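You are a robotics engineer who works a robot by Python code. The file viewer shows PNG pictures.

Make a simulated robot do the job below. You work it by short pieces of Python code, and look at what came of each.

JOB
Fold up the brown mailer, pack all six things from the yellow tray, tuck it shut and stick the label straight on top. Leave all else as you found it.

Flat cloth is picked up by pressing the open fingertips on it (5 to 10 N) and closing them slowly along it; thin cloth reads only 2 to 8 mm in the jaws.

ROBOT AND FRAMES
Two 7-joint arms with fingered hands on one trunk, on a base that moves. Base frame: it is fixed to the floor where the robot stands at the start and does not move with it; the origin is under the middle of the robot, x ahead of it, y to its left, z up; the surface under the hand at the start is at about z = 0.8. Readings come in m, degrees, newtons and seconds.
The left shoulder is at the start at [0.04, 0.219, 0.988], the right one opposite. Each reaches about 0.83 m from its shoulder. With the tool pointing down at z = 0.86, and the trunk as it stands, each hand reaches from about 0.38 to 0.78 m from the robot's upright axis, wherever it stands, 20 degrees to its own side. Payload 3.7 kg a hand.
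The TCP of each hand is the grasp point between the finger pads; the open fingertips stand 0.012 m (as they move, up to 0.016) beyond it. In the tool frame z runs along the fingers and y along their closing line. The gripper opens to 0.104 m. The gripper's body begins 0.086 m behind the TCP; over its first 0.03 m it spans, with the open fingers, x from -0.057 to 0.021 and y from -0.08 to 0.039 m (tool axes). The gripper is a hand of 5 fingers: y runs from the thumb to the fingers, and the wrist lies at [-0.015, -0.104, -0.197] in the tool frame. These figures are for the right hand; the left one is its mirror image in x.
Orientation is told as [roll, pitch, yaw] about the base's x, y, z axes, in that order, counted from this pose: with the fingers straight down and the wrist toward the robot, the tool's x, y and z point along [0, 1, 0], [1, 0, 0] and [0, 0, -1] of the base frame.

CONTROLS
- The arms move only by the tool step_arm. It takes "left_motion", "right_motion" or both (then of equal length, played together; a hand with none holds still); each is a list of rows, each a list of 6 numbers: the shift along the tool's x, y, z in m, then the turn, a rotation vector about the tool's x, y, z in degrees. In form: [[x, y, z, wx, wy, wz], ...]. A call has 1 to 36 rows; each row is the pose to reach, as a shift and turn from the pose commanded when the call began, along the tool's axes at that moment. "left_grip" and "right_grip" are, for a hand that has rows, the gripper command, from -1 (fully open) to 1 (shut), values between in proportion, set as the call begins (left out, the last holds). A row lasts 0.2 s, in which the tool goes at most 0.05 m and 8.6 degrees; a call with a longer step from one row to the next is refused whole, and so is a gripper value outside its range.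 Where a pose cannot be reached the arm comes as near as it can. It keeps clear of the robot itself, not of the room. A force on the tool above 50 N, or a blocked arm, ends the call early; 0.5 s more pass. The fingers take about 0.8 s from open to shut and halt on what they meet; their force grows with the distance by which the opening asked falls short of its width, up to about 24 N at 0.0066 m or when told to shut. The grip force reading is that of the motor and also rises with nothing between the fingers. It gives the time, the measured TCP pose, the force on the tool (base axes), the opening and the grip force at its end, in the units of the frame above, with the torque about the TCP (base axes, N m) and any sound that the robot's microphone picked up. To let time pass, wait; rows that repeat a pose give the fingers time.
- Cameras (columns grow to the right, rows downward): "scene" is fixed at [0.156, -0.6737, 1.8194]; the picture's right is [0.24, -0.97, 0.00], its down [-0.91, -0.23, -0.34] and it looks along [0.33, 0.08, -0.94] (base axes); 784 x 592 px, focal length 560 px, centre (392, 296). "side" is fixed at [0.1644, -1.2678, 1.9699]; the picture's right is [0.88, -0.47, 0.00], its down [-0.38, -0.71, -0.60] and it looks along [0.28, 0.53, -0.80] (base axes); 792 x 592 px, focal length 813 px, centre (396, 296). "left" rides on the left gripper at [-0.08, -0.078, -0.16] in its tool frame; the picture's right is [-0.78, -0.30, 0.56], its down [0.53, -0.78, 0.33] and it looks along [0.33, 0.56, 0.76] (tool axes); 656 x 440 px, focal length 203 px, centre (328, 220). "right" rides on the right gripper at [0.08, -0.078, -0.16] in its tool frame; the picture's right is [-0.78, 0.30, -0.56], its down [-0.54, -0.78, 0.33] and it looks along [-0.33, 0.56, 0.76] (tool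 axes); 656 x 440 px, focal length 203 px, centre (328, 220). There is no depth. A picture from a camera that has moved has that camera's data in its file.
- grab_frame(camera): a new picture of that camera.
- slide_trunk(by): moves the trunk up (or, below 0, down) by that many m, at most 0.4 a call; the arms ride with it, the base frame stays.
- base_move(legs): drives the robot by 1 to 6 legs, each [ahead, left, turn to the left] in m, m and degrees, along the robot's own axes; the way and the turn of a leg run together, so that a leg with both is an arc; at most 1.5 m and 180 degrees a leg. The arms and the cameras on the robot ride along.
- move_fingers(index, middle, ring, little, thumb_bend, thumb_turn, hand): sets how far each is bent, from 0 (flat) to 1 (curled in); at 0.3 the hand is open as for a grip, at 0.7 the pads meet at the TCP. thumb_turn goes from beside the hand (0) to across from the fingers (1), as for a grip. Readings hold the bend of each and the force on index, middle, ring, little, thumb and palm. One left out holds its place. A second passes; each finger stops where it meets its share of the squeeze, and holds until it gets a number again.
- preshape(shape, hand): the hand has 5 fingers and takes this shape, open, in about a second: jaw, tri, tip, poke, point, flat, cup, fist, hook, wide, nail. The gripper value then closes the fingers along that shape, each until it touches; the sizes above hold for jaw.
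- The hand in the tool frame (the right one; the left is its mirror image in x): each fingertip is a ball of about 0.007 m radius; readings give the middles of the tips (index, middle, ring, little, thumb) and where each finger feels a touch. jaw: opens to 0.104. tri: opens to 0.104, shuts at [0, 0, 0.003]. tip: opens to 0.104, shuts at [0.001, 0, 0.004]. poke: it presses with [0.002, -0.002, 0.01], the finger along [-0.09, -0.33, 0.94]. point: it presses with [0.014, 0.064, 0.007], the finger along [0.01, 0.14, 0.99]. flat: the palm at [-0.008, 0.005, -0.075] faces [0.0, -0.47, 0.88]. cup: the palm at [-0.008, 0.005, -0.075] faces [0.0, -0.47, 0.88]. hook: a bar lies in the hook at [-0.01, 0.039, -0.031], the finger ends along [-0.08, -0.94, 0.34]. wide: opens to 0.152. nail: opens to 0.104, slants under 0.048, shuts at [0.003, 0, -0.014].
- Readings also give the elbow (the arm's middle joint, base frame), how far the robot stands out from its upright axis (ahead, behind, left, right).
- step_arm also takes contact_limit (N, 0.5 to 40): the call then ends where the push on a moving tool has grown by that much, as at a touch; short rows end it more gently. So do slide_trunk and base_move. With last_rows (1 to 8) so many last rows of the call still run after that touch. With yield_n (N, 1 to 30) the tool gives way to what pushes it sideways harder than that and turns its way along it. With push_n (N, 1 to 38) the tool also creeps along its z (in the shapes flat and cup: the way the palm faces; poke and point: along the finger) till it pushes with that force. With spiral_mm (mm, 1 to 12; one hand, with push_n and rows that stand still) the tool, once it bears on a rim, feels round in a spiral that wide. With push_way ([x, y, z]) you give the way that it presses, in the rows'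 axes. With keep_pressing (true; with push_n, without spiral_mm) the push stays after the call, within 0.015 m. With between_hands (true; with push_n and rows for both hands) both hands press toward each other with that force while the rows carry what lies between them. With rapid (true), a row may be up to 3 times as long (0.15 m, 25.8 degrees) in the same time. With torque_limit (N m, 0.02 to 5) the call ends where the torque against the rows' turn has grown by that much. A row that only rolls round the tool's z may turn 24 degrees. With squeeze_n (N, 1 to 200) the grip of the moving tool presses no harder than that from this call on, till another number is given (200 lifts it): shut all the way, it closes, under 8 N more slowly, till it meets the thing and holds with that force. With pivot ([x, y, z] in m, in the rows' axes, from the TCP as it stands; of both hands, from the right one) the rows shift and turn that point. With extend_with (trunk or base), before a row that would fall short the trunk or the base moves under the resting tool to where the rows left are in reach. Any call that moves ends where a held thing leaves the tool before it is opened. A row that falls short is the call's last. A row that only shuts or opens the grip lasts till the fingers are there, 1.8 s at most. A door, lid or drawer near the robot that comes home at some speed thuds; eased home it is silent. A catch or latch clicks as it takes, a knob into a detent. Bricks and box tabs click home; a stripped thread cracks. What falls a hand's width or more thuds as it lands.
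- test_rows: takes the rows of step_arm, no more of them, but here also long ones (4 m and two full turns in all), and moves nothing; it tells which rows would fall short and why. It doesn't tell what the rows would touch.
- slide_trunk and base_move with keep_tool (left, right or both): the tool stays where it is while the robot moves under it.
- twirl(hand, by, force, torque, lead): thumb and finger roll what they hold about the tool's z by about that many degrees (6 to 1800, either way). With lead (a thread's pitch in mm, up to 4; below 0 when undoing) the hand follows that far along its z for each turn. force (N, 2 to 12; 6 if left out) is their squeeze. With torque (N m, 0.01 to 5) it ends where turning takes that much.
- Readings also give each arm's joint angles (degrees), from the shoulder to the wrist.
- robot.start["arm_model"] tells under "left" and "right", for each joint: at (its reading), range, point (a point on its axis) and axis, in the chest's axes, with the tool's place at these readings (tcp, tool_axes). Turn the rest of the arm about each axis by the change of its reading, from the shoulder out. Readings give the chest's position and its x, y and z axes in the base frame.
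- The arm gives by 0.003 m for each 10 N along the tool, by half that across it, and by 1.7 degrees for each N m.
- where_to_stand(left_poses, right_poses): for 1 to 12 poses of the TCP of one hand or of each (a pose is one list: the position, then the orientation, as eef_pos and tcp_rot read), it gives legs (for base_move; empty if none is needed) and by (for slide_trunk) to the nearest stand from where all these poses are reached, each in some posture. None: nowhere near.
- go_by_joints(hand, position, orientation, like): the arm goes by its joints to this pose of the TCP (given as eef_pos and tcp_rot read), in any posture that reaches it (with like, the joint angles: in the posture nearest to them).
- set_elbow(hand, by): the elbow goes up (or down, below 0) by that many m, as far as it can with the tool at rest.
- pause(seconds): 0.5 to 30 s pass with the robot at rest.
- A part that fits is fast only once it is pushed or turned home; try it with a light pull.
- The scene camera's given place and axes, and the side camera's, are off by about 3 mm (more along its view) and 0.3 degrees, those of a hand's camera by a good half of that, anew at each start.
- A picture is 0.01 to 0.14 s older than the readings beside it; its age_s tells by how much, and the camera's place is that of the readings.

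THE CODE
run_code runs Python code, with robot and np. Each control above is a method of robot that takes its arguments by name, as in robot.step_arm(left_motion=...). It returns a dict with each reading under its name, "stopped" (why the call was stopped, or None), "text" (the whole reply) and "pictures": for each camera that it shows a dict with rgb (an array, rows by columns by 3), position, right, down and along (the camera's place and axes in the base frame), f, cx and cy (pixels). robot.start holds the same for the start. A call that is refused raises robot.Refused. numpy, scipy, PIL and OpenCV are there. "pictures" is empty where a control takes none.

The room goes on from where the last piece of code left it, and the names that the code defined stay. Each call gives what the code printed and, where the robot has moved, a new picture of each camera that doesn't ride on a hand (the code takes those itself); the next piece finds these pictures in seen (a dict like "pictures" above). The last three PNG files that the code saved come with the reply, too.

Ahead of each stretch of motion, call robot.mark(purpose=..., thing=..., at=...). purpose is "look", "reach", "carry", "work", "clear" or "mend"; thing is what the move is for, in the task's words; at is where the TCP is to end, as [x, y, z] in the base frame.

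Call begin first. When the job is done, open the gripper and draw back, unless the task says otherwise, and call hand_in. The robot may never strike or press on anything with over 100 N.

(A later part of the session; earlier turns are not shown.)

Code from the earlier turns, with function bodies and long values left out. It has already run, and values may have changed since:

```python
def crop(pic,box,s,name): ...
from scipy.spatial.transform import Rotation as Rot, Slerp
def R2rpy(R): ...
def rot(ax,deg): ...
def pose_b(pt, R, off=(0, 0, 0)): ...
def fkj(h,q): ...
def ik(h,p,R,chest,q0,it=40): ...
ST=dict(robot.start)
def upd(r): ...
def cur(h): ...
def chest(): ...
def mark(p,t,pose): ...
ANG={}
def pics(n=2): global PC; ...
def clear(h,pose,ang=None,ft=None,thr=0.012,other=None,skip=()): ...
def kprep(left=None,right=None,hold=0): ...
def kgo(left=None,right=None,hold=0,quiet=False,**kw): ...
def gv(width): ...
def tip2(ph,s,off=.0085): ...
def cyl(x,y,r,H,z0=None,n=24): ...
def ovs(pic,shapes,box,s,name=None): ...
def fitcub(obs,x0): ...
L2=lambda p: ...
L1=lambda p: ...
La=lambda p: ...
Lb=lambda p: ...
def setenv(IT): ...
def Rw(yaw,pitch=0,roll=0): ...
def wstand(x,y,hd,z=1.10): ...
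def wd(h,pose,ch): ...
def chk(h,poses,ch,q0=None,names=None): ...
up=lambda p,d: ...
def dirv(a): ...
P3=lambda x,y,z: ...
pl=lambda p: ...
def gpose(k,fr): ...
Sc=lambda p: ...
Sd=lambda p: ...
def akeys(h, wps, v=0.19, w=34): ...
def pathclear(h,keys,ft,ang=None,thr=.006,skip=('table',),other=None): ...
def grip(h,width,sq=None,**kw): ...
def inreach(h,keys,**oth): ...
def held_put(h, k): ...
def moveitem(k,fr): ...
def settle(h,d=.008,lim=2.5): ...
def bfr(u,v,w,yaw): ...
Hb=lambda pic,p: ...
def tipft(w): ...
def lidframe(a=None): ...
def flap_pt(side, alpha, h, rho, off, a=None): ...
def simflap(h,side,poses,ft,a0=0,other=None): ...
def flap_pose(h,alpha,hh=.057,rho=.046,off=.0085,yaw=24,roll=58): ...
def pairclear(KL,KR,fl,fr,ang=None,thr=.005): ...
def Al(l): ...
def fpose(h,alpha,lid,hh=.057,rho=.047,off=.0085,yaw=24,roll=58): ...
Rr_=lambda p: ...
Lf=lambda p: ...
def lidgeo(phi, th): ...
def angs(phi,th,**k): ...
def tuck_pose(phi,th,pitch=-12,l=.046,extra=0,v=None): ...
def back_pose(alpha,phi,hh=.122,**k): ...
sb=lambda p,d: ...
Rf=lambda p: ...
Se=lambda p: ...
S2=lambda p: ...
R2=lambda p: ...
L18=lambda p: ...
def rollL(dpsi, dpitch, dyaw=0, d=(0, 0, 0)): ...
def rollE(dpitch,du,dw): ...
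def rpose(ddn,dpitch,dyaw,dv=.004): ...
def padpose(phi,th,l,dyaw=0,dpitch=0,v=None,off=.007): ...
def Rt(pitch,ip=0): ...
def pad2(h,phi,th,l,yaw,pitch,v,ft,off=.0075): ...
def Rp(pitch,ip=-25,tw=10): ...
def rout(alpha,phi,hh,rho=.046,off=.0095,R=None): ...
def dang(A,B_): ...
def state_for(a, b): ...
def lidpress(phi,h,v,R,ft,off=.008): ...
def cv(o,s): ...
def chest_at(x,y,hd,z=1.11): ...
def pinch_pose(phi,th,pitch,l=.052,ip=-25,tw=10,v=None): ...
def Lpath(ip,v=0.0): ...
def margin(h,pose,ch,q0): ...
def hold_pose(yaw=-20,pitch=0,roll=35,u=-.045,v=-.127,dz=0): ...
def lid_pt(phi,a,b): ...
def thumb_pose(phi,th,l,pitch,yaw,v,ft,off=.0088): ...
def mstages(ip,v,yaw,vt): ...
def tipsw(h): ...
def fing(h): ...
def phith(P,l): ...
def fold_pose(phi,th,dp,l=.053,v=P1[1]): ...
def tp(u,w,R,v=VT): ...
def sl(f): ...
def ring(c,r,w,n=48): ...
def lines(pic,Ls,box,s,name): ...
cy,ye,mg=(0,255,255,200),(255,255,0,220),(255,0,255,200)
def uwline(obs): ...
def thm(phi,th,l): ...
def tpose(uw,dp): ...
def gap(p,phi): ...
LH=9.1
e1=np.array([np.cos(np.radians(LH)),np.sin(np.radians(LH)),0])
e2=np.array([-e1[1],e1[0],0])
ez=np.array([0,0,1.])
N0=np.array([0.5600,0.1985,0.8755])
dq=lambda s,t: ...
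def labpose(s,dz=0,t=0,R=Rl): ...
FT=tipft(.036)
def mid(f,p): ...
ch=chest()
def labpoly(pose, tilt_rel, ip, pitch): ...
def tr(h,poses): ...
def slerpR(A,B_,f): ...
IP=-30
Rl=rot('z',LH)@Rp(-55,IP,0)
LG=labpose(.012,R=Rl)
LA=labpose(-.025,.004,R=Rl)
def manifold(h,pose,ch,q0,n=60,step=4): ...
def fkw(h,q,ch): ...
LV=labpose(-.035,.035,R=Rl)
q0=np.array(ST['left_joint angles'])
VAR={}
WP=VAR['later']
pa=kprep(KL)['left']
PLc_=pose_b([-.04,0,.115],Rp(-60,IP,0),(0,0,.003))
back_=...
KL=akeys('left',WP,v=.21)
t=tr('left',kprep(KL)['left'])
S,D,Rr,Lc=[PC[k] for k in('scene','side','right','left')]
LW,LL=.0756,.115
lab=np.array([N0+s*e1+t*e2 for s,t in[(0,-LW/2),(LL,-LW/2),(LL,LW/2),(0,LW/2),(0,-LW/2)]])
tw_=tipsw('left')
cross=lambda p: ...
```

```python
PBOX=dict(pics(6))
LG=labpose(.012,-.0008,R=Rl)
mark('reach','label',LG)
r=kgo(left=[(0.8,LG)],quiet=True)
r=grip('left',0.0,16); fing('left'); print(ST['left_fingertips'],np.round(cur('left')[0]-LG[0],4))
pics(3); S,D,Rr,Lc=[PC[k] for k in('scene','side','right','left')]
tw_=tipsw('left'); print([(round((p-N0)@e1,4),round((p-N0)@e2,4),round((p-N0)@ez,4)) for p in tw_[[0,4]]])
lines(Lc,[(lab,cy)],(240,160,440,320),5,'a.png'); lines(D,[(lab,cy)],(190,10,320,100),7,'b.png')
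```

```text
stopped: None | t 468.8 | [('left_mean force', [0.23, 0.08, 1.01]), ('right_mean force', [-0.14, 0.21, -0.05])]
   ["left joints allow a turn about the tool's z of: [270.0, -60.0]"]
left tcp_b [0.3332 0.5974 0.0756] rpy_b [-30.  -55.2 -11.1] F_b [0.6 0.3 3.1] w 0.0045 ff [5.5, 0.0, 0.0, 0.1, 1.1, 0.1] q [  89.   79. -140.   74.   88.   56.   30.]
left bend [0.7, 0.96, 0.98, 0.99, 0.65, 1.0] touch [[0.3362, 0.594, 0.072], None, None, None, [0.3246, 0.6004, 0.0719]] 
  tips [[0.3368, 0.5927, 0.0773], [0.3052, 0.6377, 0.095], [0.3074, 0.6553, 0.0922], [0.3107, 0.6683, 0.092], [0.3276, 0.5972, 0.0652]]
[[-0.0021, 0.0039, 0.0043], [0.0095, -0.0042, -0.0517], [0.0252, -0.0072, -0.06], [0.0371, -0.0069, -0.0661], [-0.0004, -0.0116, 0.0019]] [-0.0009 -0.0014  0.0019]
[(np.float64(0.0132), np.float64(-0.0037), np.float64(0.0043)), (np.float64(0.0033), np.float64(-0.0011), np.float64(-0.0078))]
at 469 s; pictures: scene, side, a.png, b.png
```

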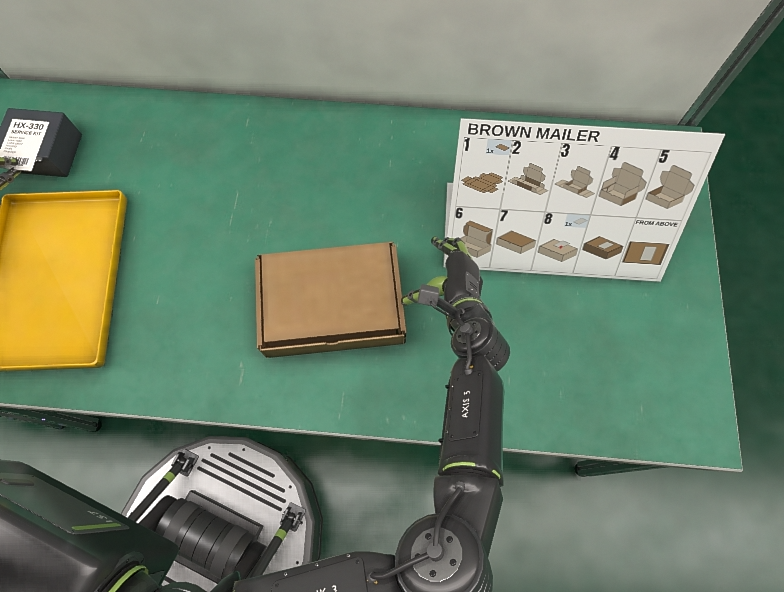

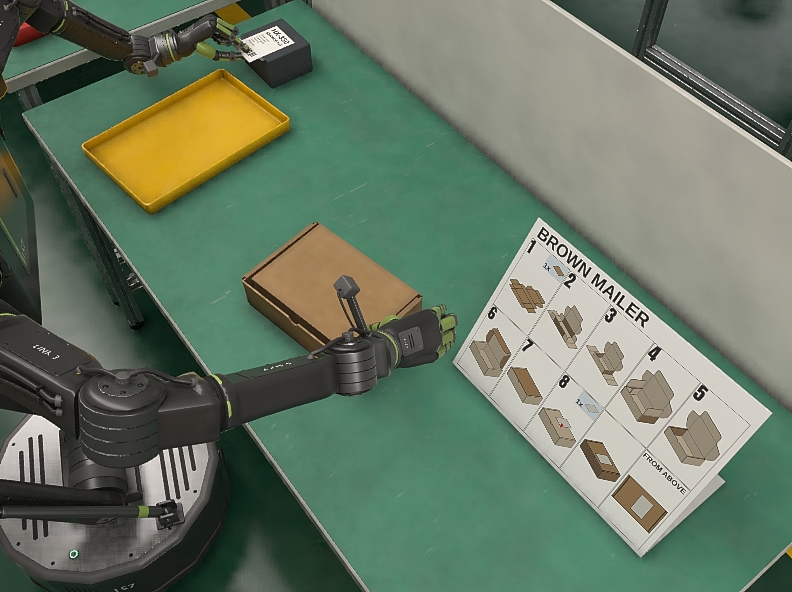

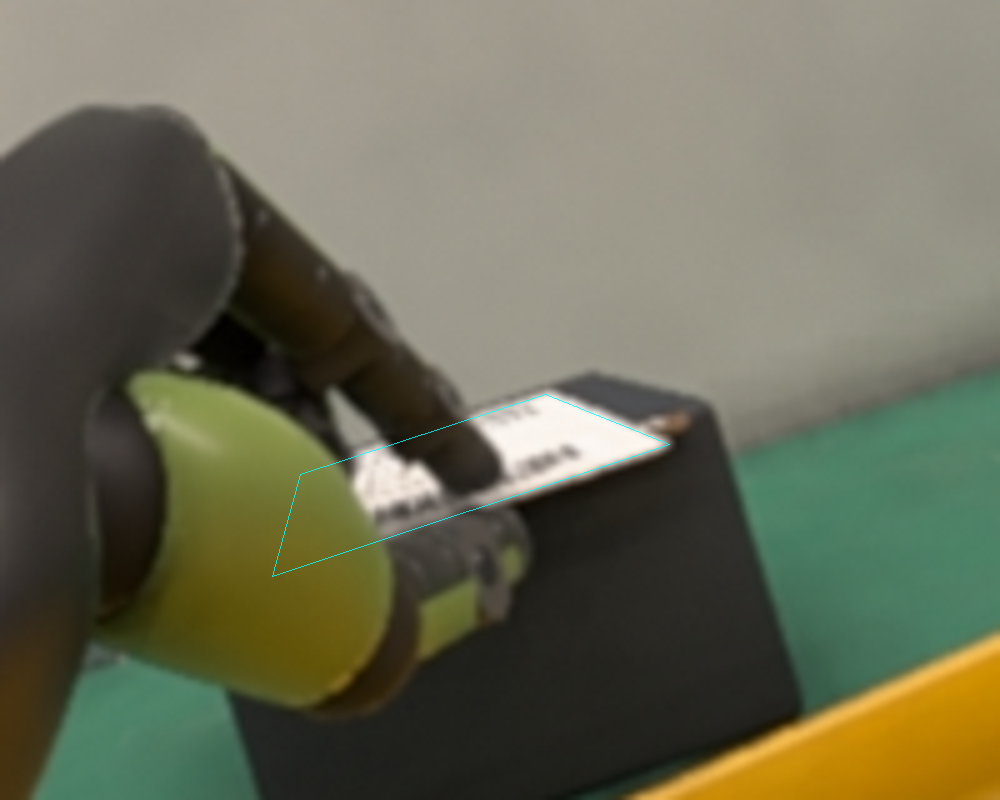

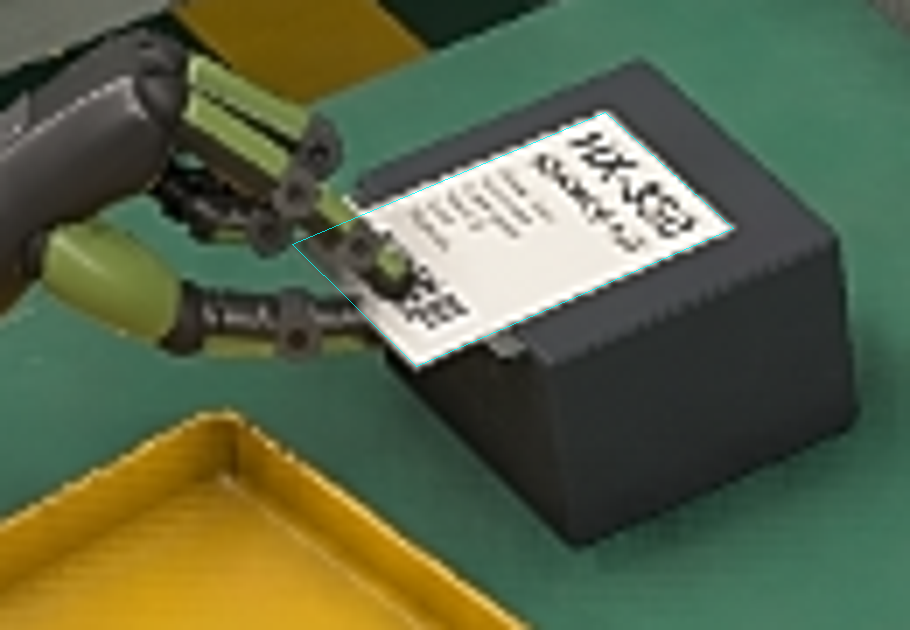

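```python
p,R=cur('left'); LG2=(p+.0085*e1+.002*e2+.0008*ez,R)
mark('reach','label',LG2)
r=kgo(left=[(0.3,(p,R)),(0.8,LG2)],left_grip=float(gv(.014)),quiet=True)
r=grip('left',0.0,16); print(ST['left_fingertips'])
def labc(p): return (round(float((p-N0)@e1),4),round(float((p-N0)@e2),4),round(float((p-N0)@ez),4))
p,R=cur('left'); print('tips',[labc(x) for x in tipsw('left')[[0,4]]],'touch',[labc(p+R@np.array(t)) for t in ST['left_touch'] if isinstance(t,(list,tuple))])
pics(3); S,D,Rr,Lc=[PC[k] for k in('scene','side','right','left')]
lines(Lc,[(lab,cy)],(240,160,440,320),5,'a.png'); lines(D,[(lab,cy)],(190,10,320,100),7,'b.png')
```

```text
stopped: None | t 472.2 | [('left_mean force', [0.55, 0.18, 1.27]), ('right_mean force', [0.2, -0.14, -0.02])]
   ["left joints allow a turn about the tool's z of: [70.0, -60.0]"]
left tcp_b [0.3442 0.5992 0.0738] rpy_b [-30.1 -55.4 -11. ] F_b [2.8 0.7 1.9] w 0.0009 ff [14.8, 0.0, 0.0, 0.1, 12.1, 0.0] q [  86.   78. -135.   71.   86.   55.   32.]
[[-0.0029, 0.0086, 0.0038], [0.0099, -0.0042, -0.0531], [0.0245, -0.0071, -0.0616], [0.036, -0.0079, -0.0672], [-0.0004, -0.0029, 0.0026]]
tips [(0.0256, -0.0003, 0.0068), (0.0192, 0.0025, -0.0028)] touch [(0.0236, 0.0001, 0.002), (0.021, 0.0029, 0.0024)]
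at 472 s; pictures: scene, side, a.png, b.png
```

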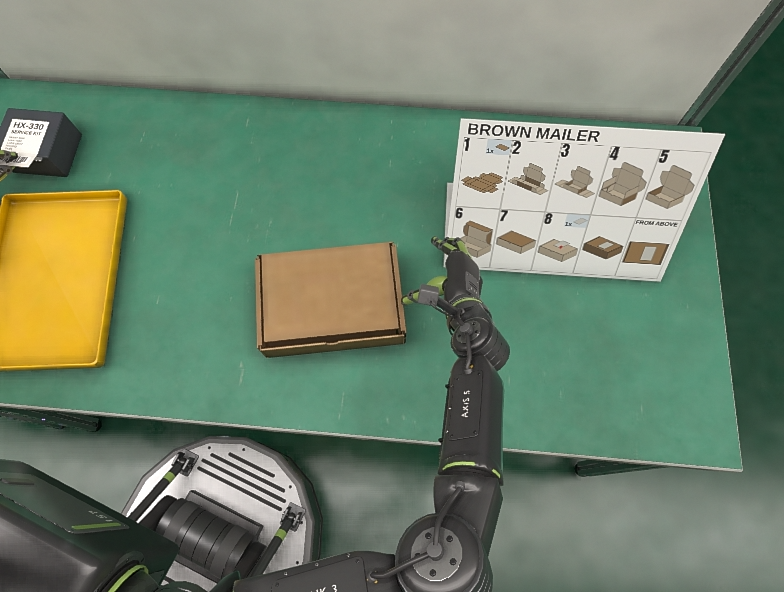

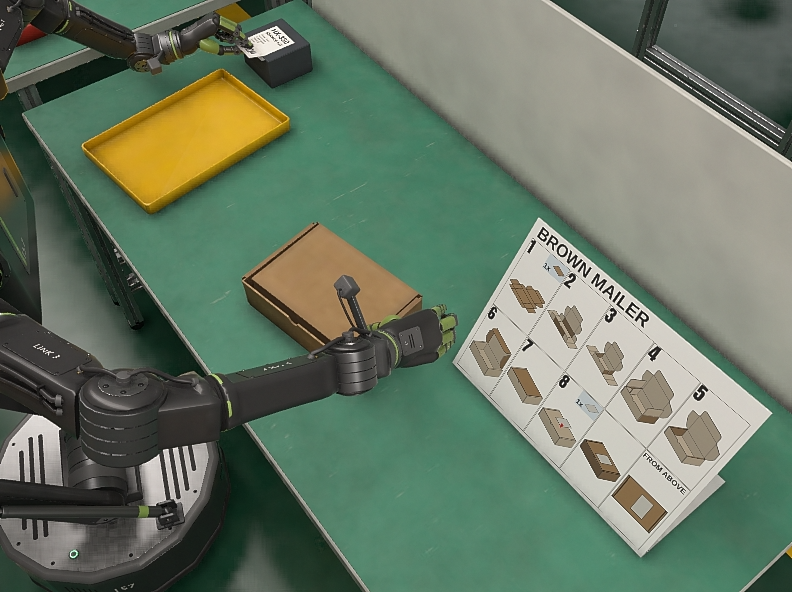

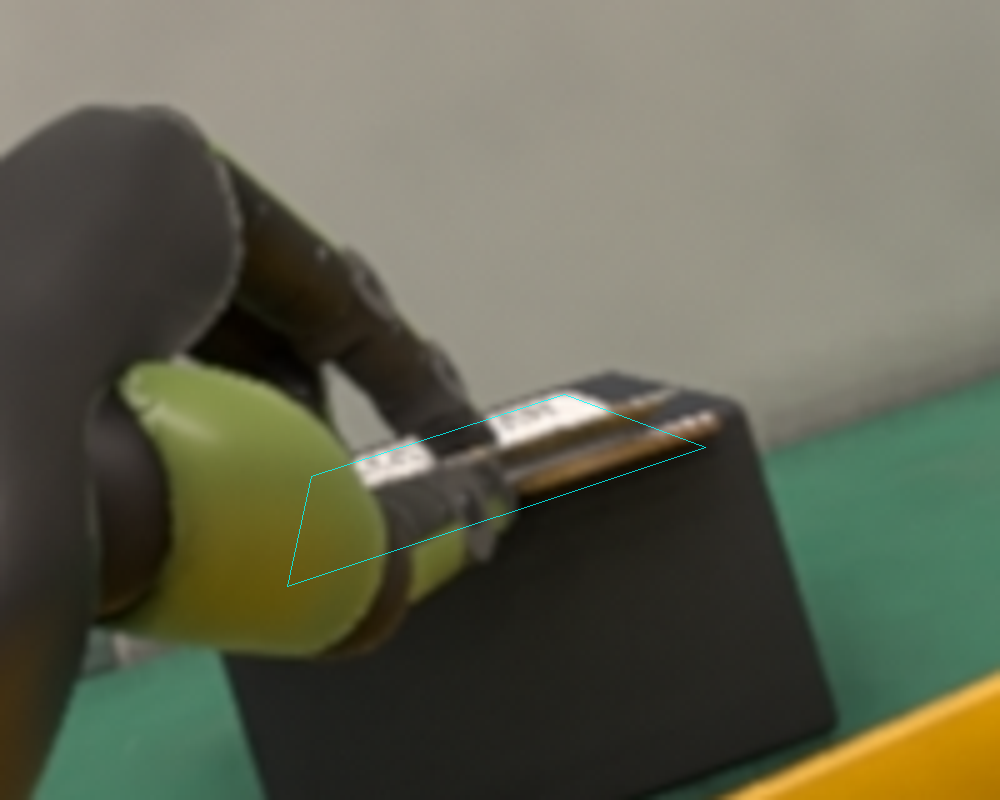

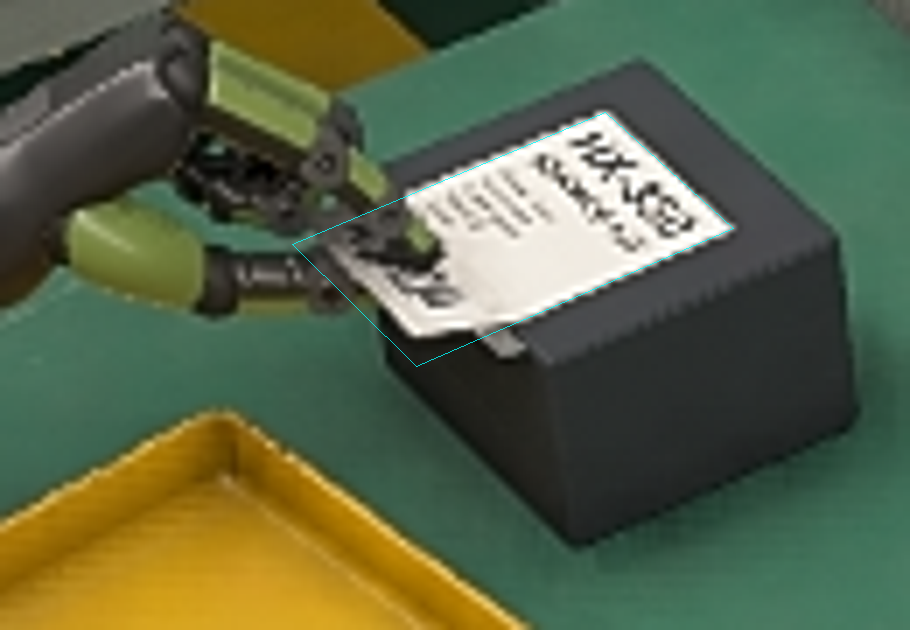

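```python
p,R=cur('left'); PK_=(p+.010*e1+.07*ez,R)
mark('work','label',PK_)
r=kgo(left=[(0.5,(p-.0005*e1+.009*ez,R)),(1.4,(p+.005*e1+.035*ez,R)),(2.4,PK_)],contact_limit=9); print(ST['left_fingertips'])
p,R=cur('left'); print('tips',[labc(x) for x in tipsw('left')[[0,4]]])
pics(3); S,D,Rr,Lc=[PC[k] for k in('scene','side','right','left')]
lines(Lc,[(lab,cy)],(240,160,480,360),4.2,'a.png'); lines(D,[(lab,cy)],(190,0,320,100),7,'b.png'); crop(S,(0,90,100,190),8,'c.png')
```

```text
stopped: stopped in row 5 (left hand): the force on the tool changed by as much as was asked; the commanded pose now lies on the row's line, as far along as the tool got | t 473.8 | []
   ["left joints allow a turn about the tool's z of: [80.0, -60.0]", "stopped in row 5 (left hand): the force on the tool changed by as much as was asked; the commanded pose now lies on the row's line, as far along as the tool got"]
left tcp_b [0.3448 0.5979 0.0828] rpy_b [-29.4 -54.5 -11.7] F_b [ 2.2 -1.1 -3.6] w 0.0 ff [13.8, 0.0, 0.0, 0.0, 15.3, 0.0] q [  79.   81. -123.   73.   82.   50.   33.]
[[-0.0022, 0.0043, 0.0032], [0.0083, -0.0025, -0.0582], [0.0254, -0.0043, -0.0656], [0.0366, -0.0058, -0.0704], [0.0006, -0.0065, 0.0032]]
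tips [(0.0239, -0.0007, 0.0123), (0.0187, 0.0018, 0.0027)]
at 474 s; pictures: scene, side, a.png, b.png, c.png
```

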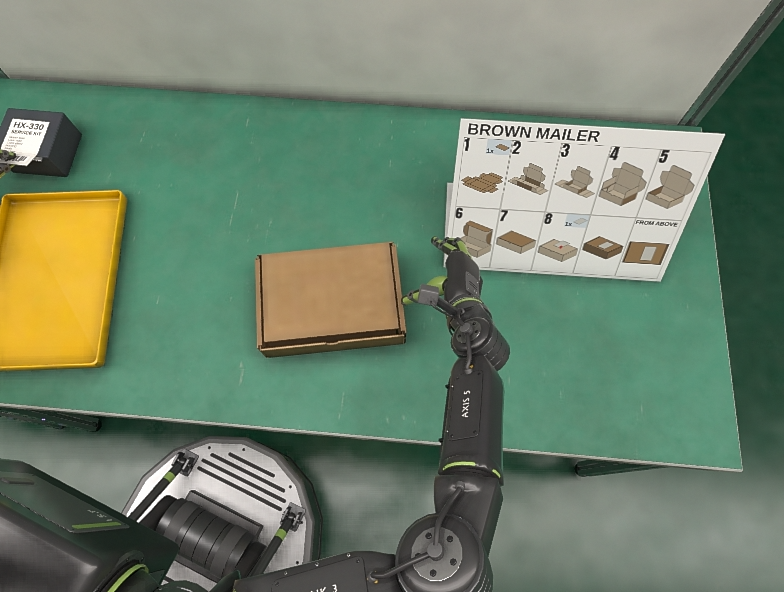

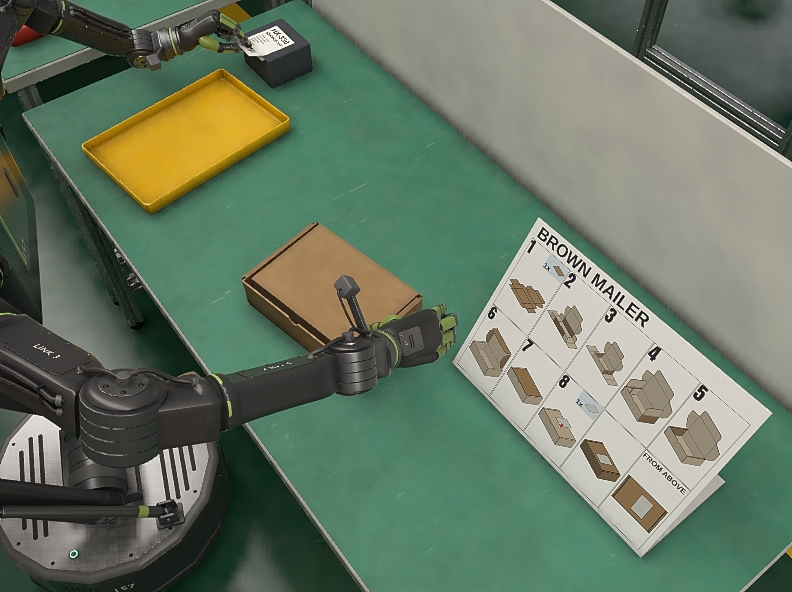

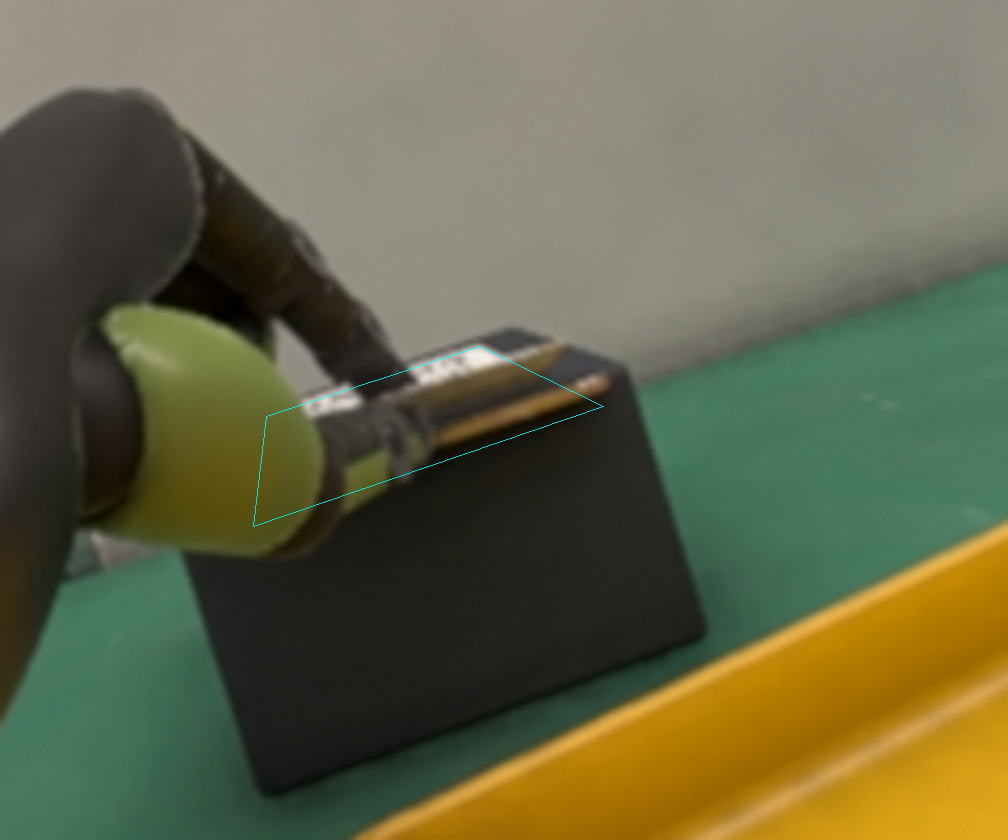

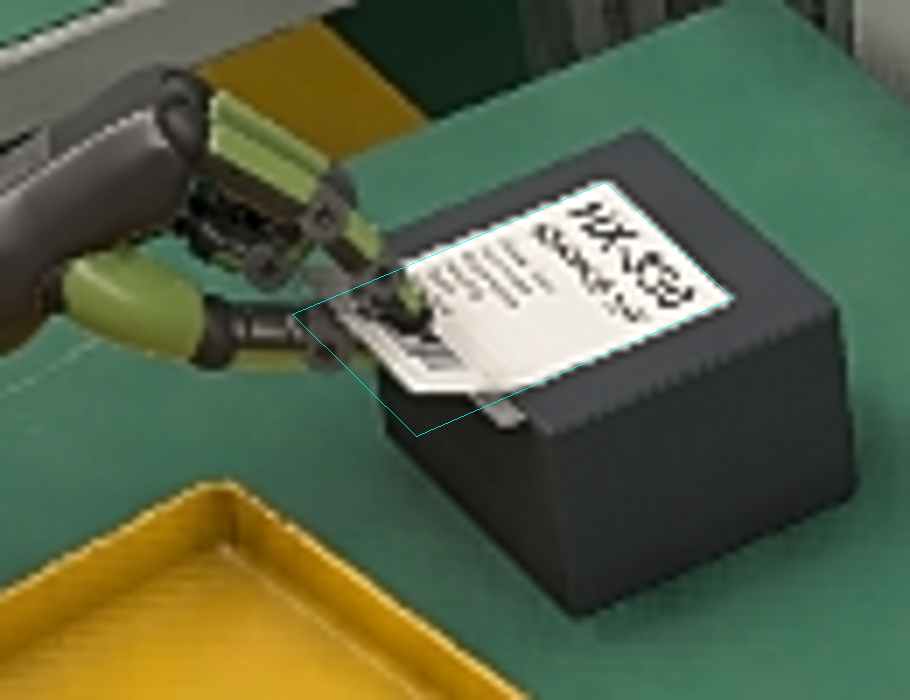

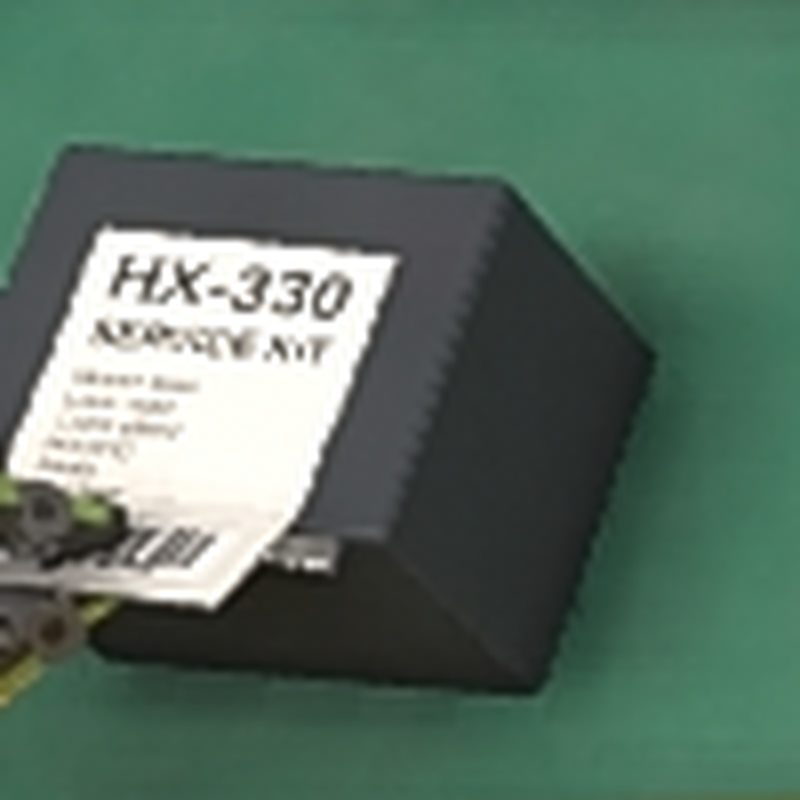

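```python
print(r['text'])
p,R=cur('left'); print('touch',[labc(p+R@np.array(t)) for t in ST['left_touch'] if isinstance(t,(list,tuple))])
F=np.array(ST['left_ft_force']); print('F label frame',F@e1,F@e2,F[2])
pics(8); S,D,Rr,Lc=[PC[k] for k in('scene','side','right','left')]
crop(Lc,(310,225,400,285),11,'a.png'); crop(D,(215,25,285,75),14,'b.png'); crop(S,(0,140,50,185),18,'c.png')
```

```text
time_s: 473.8
left_eef_pos: [0.5793, 0.2045, 0.8853]
left_tcp_rot: [-29.4, -54.5, 8.5]
left_ft_force: [2.5, -0.3, -3.6]
left_ft_torque: [-0.07, 0.01, 0.01]
left_width: 0.0
left_gripper_force: 15.5
left_shape: tip
left_bend: [0.71, 1.0, 1.0, 1.0, 0.7, 1.0]
left_finger forces: [13.8, 0.0, 0.0, 0.0, 15.3, 0.0]
left_fingertips: [[-0.0022, 0.0043, 0.0032], [0.0083, -0.0025, -0.0582], [0.0254, -0.0043, -0.0656], [0.0366, -0.0058, -0.0704], [0.0006, -0.0065, 0.0032]]
left_touch: [[-0.0009, -0.0004, 0.0021], -, -, -, [0.002, -0.002, 0.0028]]
left_joint angles: [79.1, 80.6, -123.3, 73.0, 81.6, 49.9, 32.7]
left_elbow: [0.1473, 0.2555, 1.0923]
right_eef_pos: [0.5239, -0.6312, 0.9341]
right_tcp_rot: [41.7, -3.8, -14.4]
right_ft_force: [0.3, 0.2, 0.2]
right_ft_torque: [-0.01, -0.01, 0.03]
right_width: 0.101
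right_gripper_force: 0.0
right_shape: jaw
right_bend: [0.31, 0.3, 0.3, 0.3, 0.32, 0.97]
right_finger forces: [0.0, 0.1, 0.0, 0.0, 0.0, 0.0]
right_fingertips: [[0.0058, 0.0574, 0.0024], [-0.0112, 0.0594, 0.0039], [-0.0276, 0.0591, 0.0001], [-0.0434, 0.0569, -0.0189], [0.0001, -0.0584, 0.0016]]
right_joint angles: [108.5, 52.9, -130.9, 75.1, -19.2, 22.1, 170.7]
right_elbow: [0.0996, -0.7407, 1.1693]
left joints allow a turn about the tool's z of: [80.0, -60.0]
trunk travel left (down, up): [-0.352, 0.119]
robot x, y, heading: [-0.0529, -0.2451, -10.4]
stands out: [0.706, 0.372, 0.643, 0.536]
chest position: [-0.046, -0.2444, 1.1139]
chest axes: [[0.9838, -0.1794, -0.0024], [0.1794, 0.9838, -0.001], [0.0026, 0.0006, 1.0]]
stopped in row 5 (left hand): the force on the tool changed by as much as was asked; the commanded pose now lies on the row's line, as far along as the tool got
touch [(0.0209, 0.001, 0.0087), (0.0216, 0.0032, 0.0062)]
F label frame 2.4210870967009335 -0.6916193101614823 -3.6
at 474 s; pictures: a.png, b.png, c.png
```

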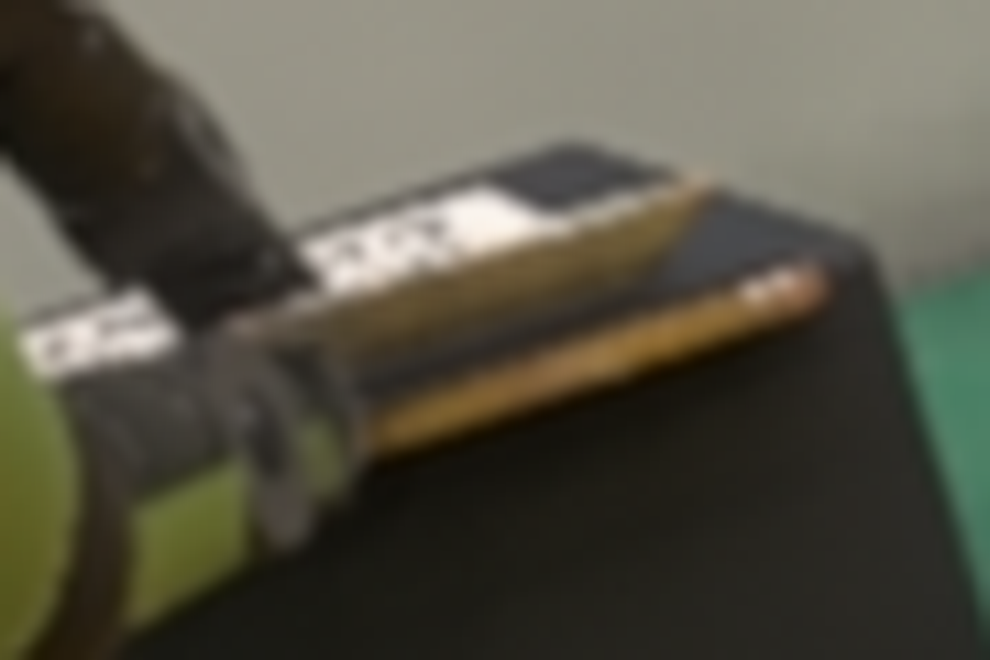

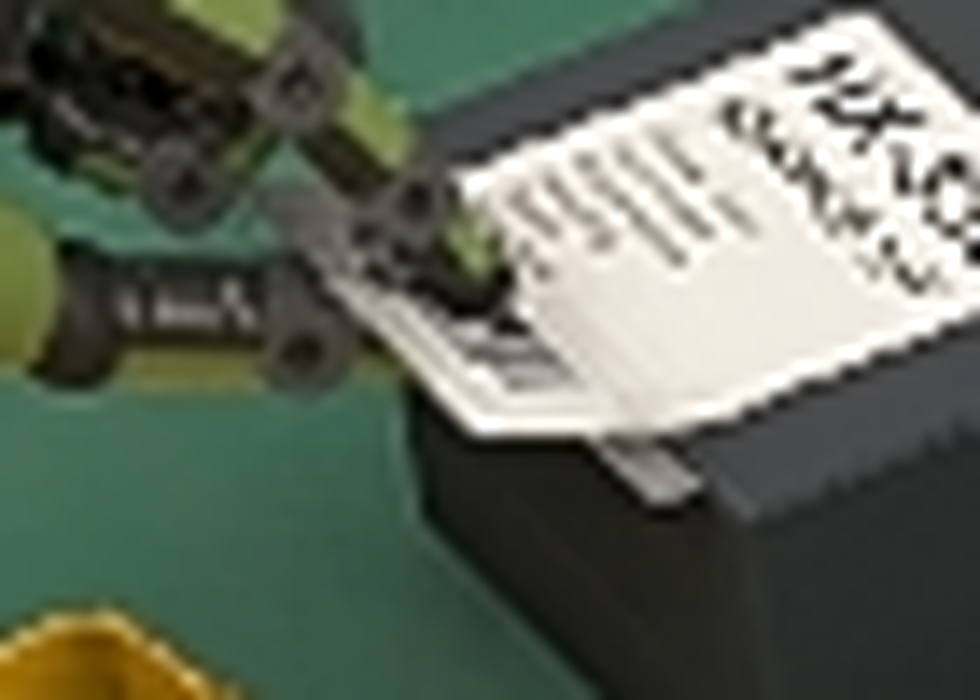

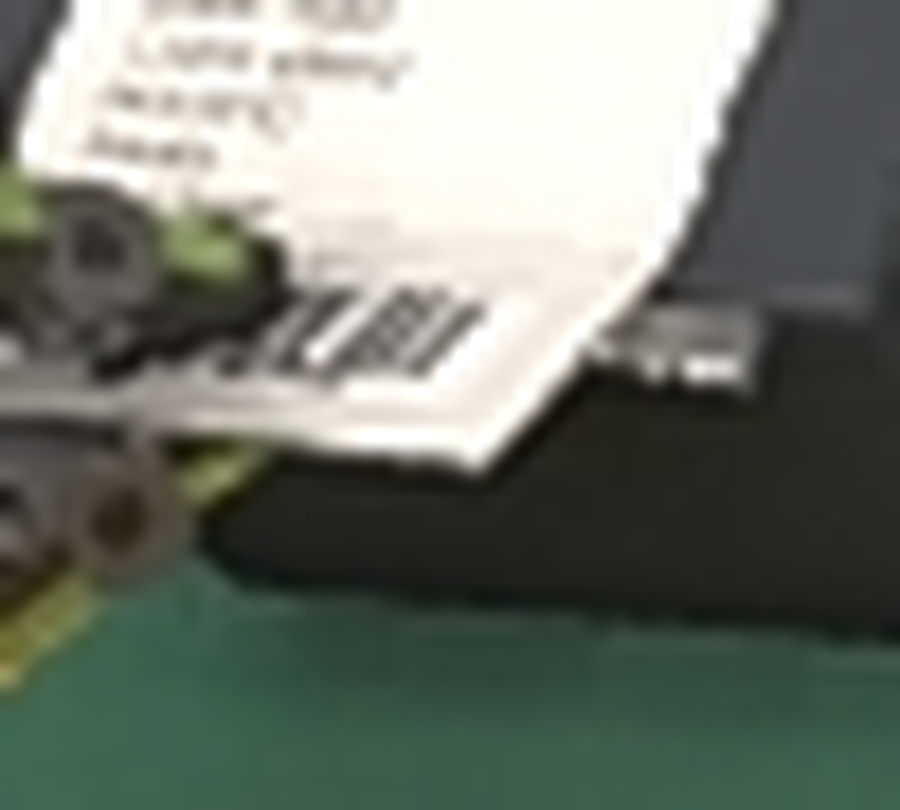

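```python
p,R=cur('left'); tl=np.array(ST['left_fingertips']); OFFP=(tl[0]+tl[4])/2; Pp=p+R@OFFP
Re=lambda a:Rot.from_rotvec(np.radians(a)*e2).as_matrix()
def pk(ds,dz,a): Rn=Re(a)@R; return (Pp+ds*e1+dz*ez-Rn@OFFP,Rn)
KL=[(0.8,pk(-.002,-.005,10)),(1.6,pk(-.0015,.008,10)),(2.8,pk(.006,.036,10))]
print(np.round(R2rpy(rot('z',-LH)@KL[0][1][1])),tr('left',kprep(KL)['left']))
mark('mend','label',KL[-1][1])
r=kgo(left=KL,contact_limit=8); print(ST['left_fingertips'])
p,R=cur('left'); print('tips',[labc(x) for x in tipsw('left')[[0,4]]],'touch',[labc(p+R@np.array(t)) for t in ST['left_touch'] if isinstance(t,(list,tuple))])
F=np.array(ST['left_ft_force']); print('F label frame',np.round([F@e1,F@e2,F[2]],1))
pics(3); S,D,Rr,Lc=[PC[k] for k in('scene','side','right','left')]
lines(Lc,[(lab,cy)],(240,160,480,360),4.2,'a.png'); lines(D,[(lab,cy)],(190,0,320,100),7,'b.png'); crop(S,(0,90,100,190),8,'c.png')
```

```text
[-30. -45.  -0.] every row is in reach
stopped: None | t 477.2 | []
   ["left joints allow a turn about the tool's z of: [70.0, -10.0]"]
left tcp_b [0.3474 0.5986 0.1219] rpy_b [-30.1 -45.1 -10.9] F_b [0.5 0.1 0.8] w 0.0 ff [5.6, 0.1, 0.1, 0.1, 6.2, 0.1] q [  89.   87. -118.   79.   66.   28.   47.]
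[[-0.0007, 0.0058, 0.004], [0.0088, -0.0021, -0.0594], [0.0254, -0.0043, -0.0656], [0.0366, -0.0058, -0.0704], [-0.002, -0.0041, 0.003]]
tips [(0.0287, 0.0015, 0.0508), (0.0207, 0.0009, 0.0449)] touch [(0.0247, 0.0016, 0.0483), (0.0244, 0.0008, 0.0482)]
F label frame [0.4 0.2 0.8]
at 477 s; pictures: scene, side, a.png, b.png, c.png
```

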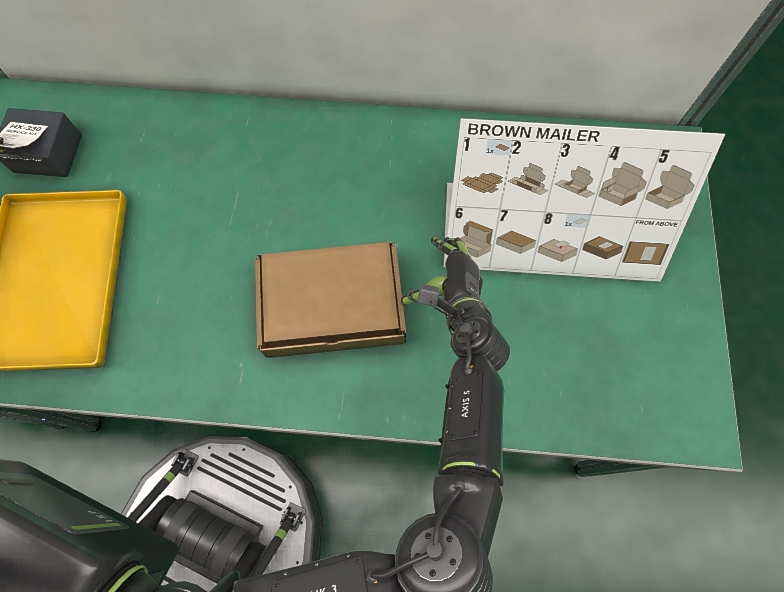

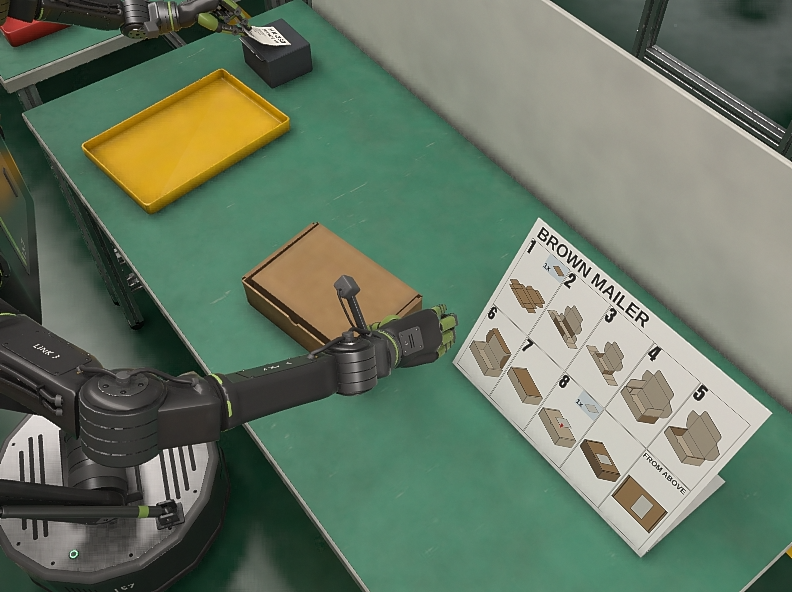

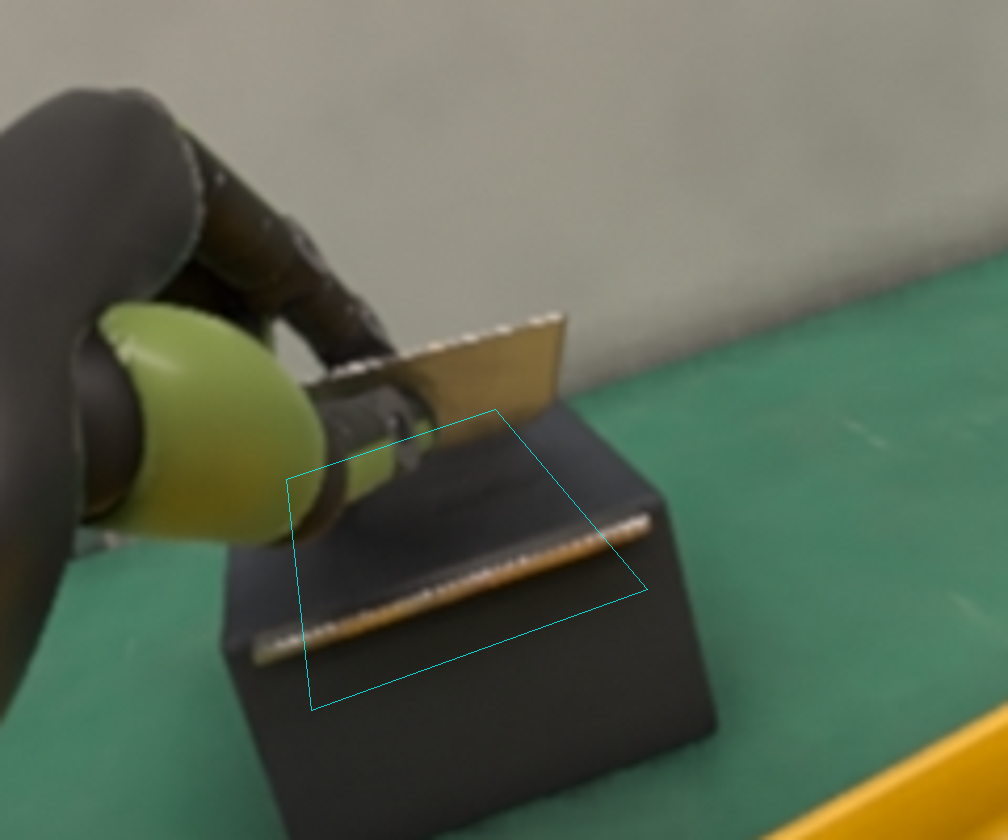

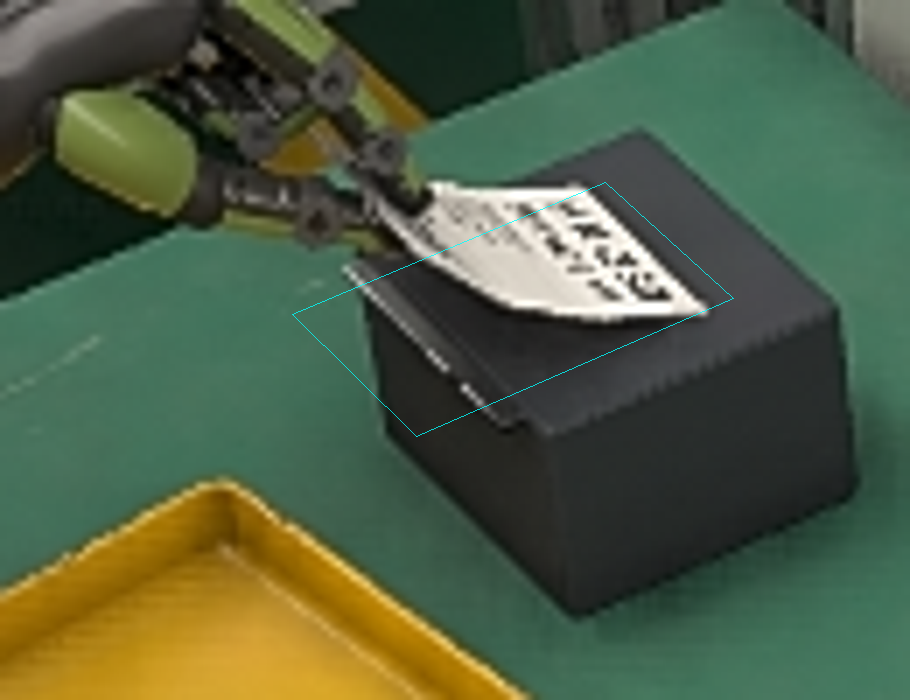

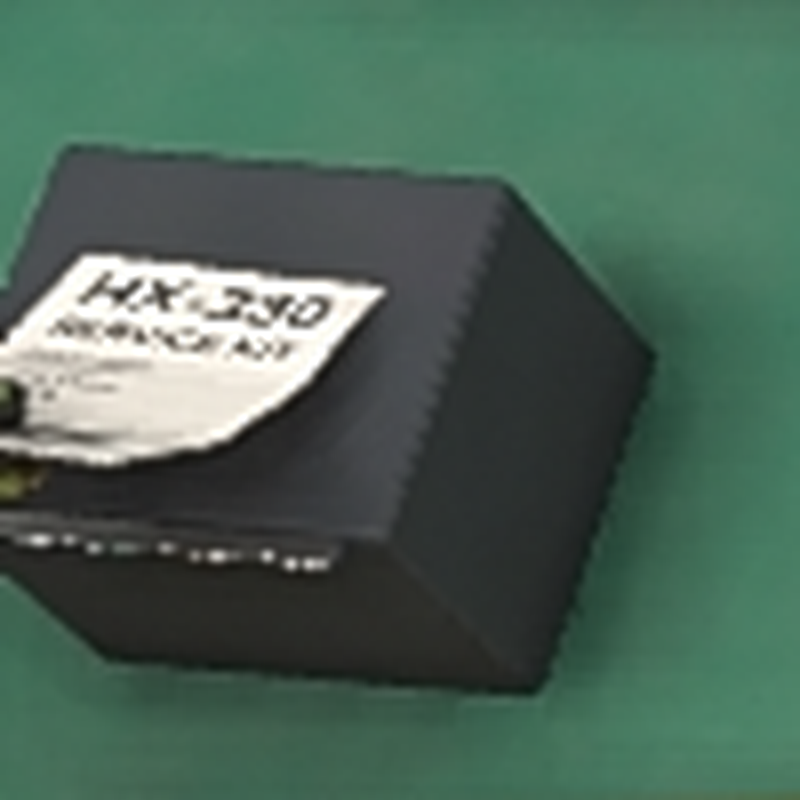

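```python
p,R=cur('left'); tl=np.array(ST['left_fingertips']); OFFP=(tl[0]+tl[4])/2; Pp=p+R@OFFP
HOV=pose_b([-.025,0,.162],Rp(-62,IP,0),OFFP); R1=R.copy()
def cw(P,f): Rn=slerpR(R1,HOV[1],f); return (np.array(P)-Rn@OFFP,Rn)
VAR={}
for nm,WP in {'a':[cw([.575,.19,.975],.2),cw([.52,.02,1.0],.3),cw([.46,-.27,.99],.75),HOV],
              'b':[cw([.575,.19,.975],.1),cw([.52,.02,1.0],.1),cw([.46,-.27,.99],.4),HOV],
              'c':[cw([.575,.19,.975],.4),cw([.54,.02,.99],.7),cw([.49,-.27,.985],.95),HOV],
              'd':[cw([.575,.19,.975],.1),cw([.56,.02,1.0],.1),cw([.52,-.27,.99],.4),HOV]}.items():
    KL=akeys('left',[(WP[0],'v',.1)]+WP[1:],v=.2); pa=kprep(KL)['left']; VAR[nm]=KL
    low=[pose_b([-.03,0,.12],Rp(-62,IP,0),OFFP),pose_b([-.035,0,.10],Rp(-58,IP,0),OFFP),pose_b([-.09,0,.115],Rp(-58,IP,0),OFFP)]
    print(nm,len(pa),tr('left',pa+low))
    q=np.array(ST['left_joint angles']); qs=[]
    for x in pa: q,e,_=ik('left',*x,chest(),q); qs.append(np.round(q))
    print('   own ik end',qs[-1],'max step',np.abs(np.diff(qs,axis=0)).max())
```

```text
a 22 every row is in reach
   own ik end [  72.  -12. -105.   84.  155.  109.  -67.] max step 25.0
b 22 every row is in reach
   own ik end [  73.  -13. -106.   84.  156.  109.  -66.] max step 32.0
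c 22 every row is in reach
   own ik end [  72.  -12. -105.   84.  155.  109.  -67.] max step 17.0
d 22 every row is in reach
   own ik end [  72.  -12. -105.   84.  154.  109.  -68.] max step 32.0
at 477 s; pictures: scene, side
```

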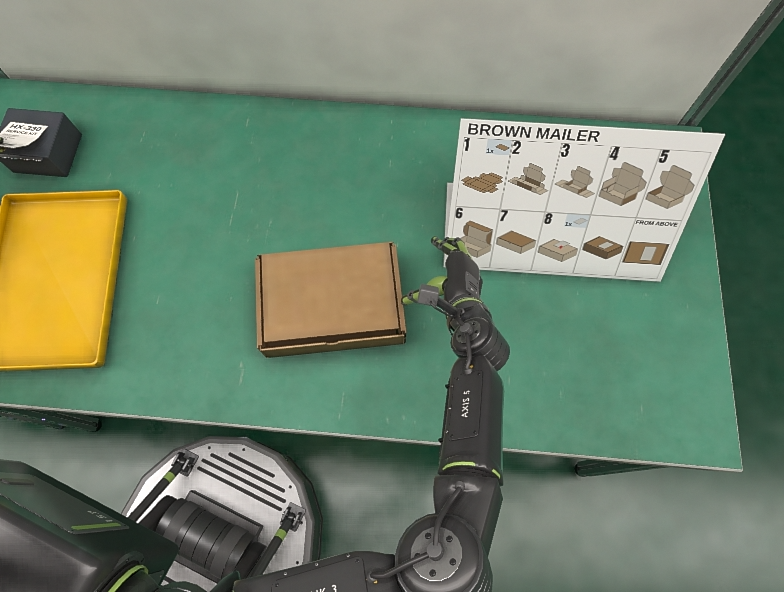

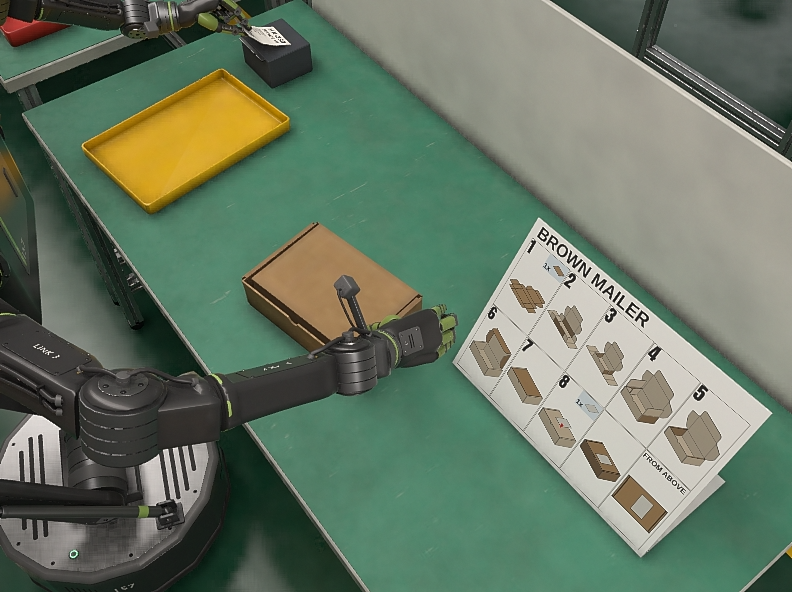

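```python
mark('carry','label',HOV)
r=kgo(left=VAR['c']); print(ST['left_fingertips']); fing('left')
pics(5); S,D,Rr,Lc=[PC[k] for k in('scene','side','right','left')]
crop(S,(245,235,415,365),6,'a.png'); crop(D,(230,190,440,370),4.8,'b.png'); crop(Rr,(40,180,340,440),3.4,'c.png')
```

```text
stopped: None | t 482.7 | []
   ["left joints allow a turn about the tool's z of: [70.0, -20.0]"]
left tcp_b [-0.029   0.0017  0.1604] rpy_b [-29.5 -61.7  -0.7] F_b [-0.1 -0.2  0.5] w 0.0 ff [5.8, 0.0, 0.0, 0.0, 6.2, 0.0] q [ 53. -10. -86.  85. 130.  97. -84.]
[[-0.0021, 0.0054, 0.0043], [0.0088, -0.0021, -0.0594], [0.0254, -0.0043, -0.0656], [0.0366, -0.0058, -0.0704], [-0.0002, -0.0043, 0.0017]]
left bend [0.7, 1.0, 1.0, 1.0, 0.7, 1.0] touch [[-0.0262, -0.0015, 0.1606], None, None, None, [-0.0275, -0.0005, 0.1598]] 
  tips [[-0.0241, -0.0023, 0.1639], [-0.0713, 0.0391, 0.181], [-0.0697, 0.0566, 0.1778], [-0.069, 0.0687, 0.1758], [-0.0299, 0.0007, 0.156]]
at 483 s; pictures: scene, side, a.png, b.png, c.png
```

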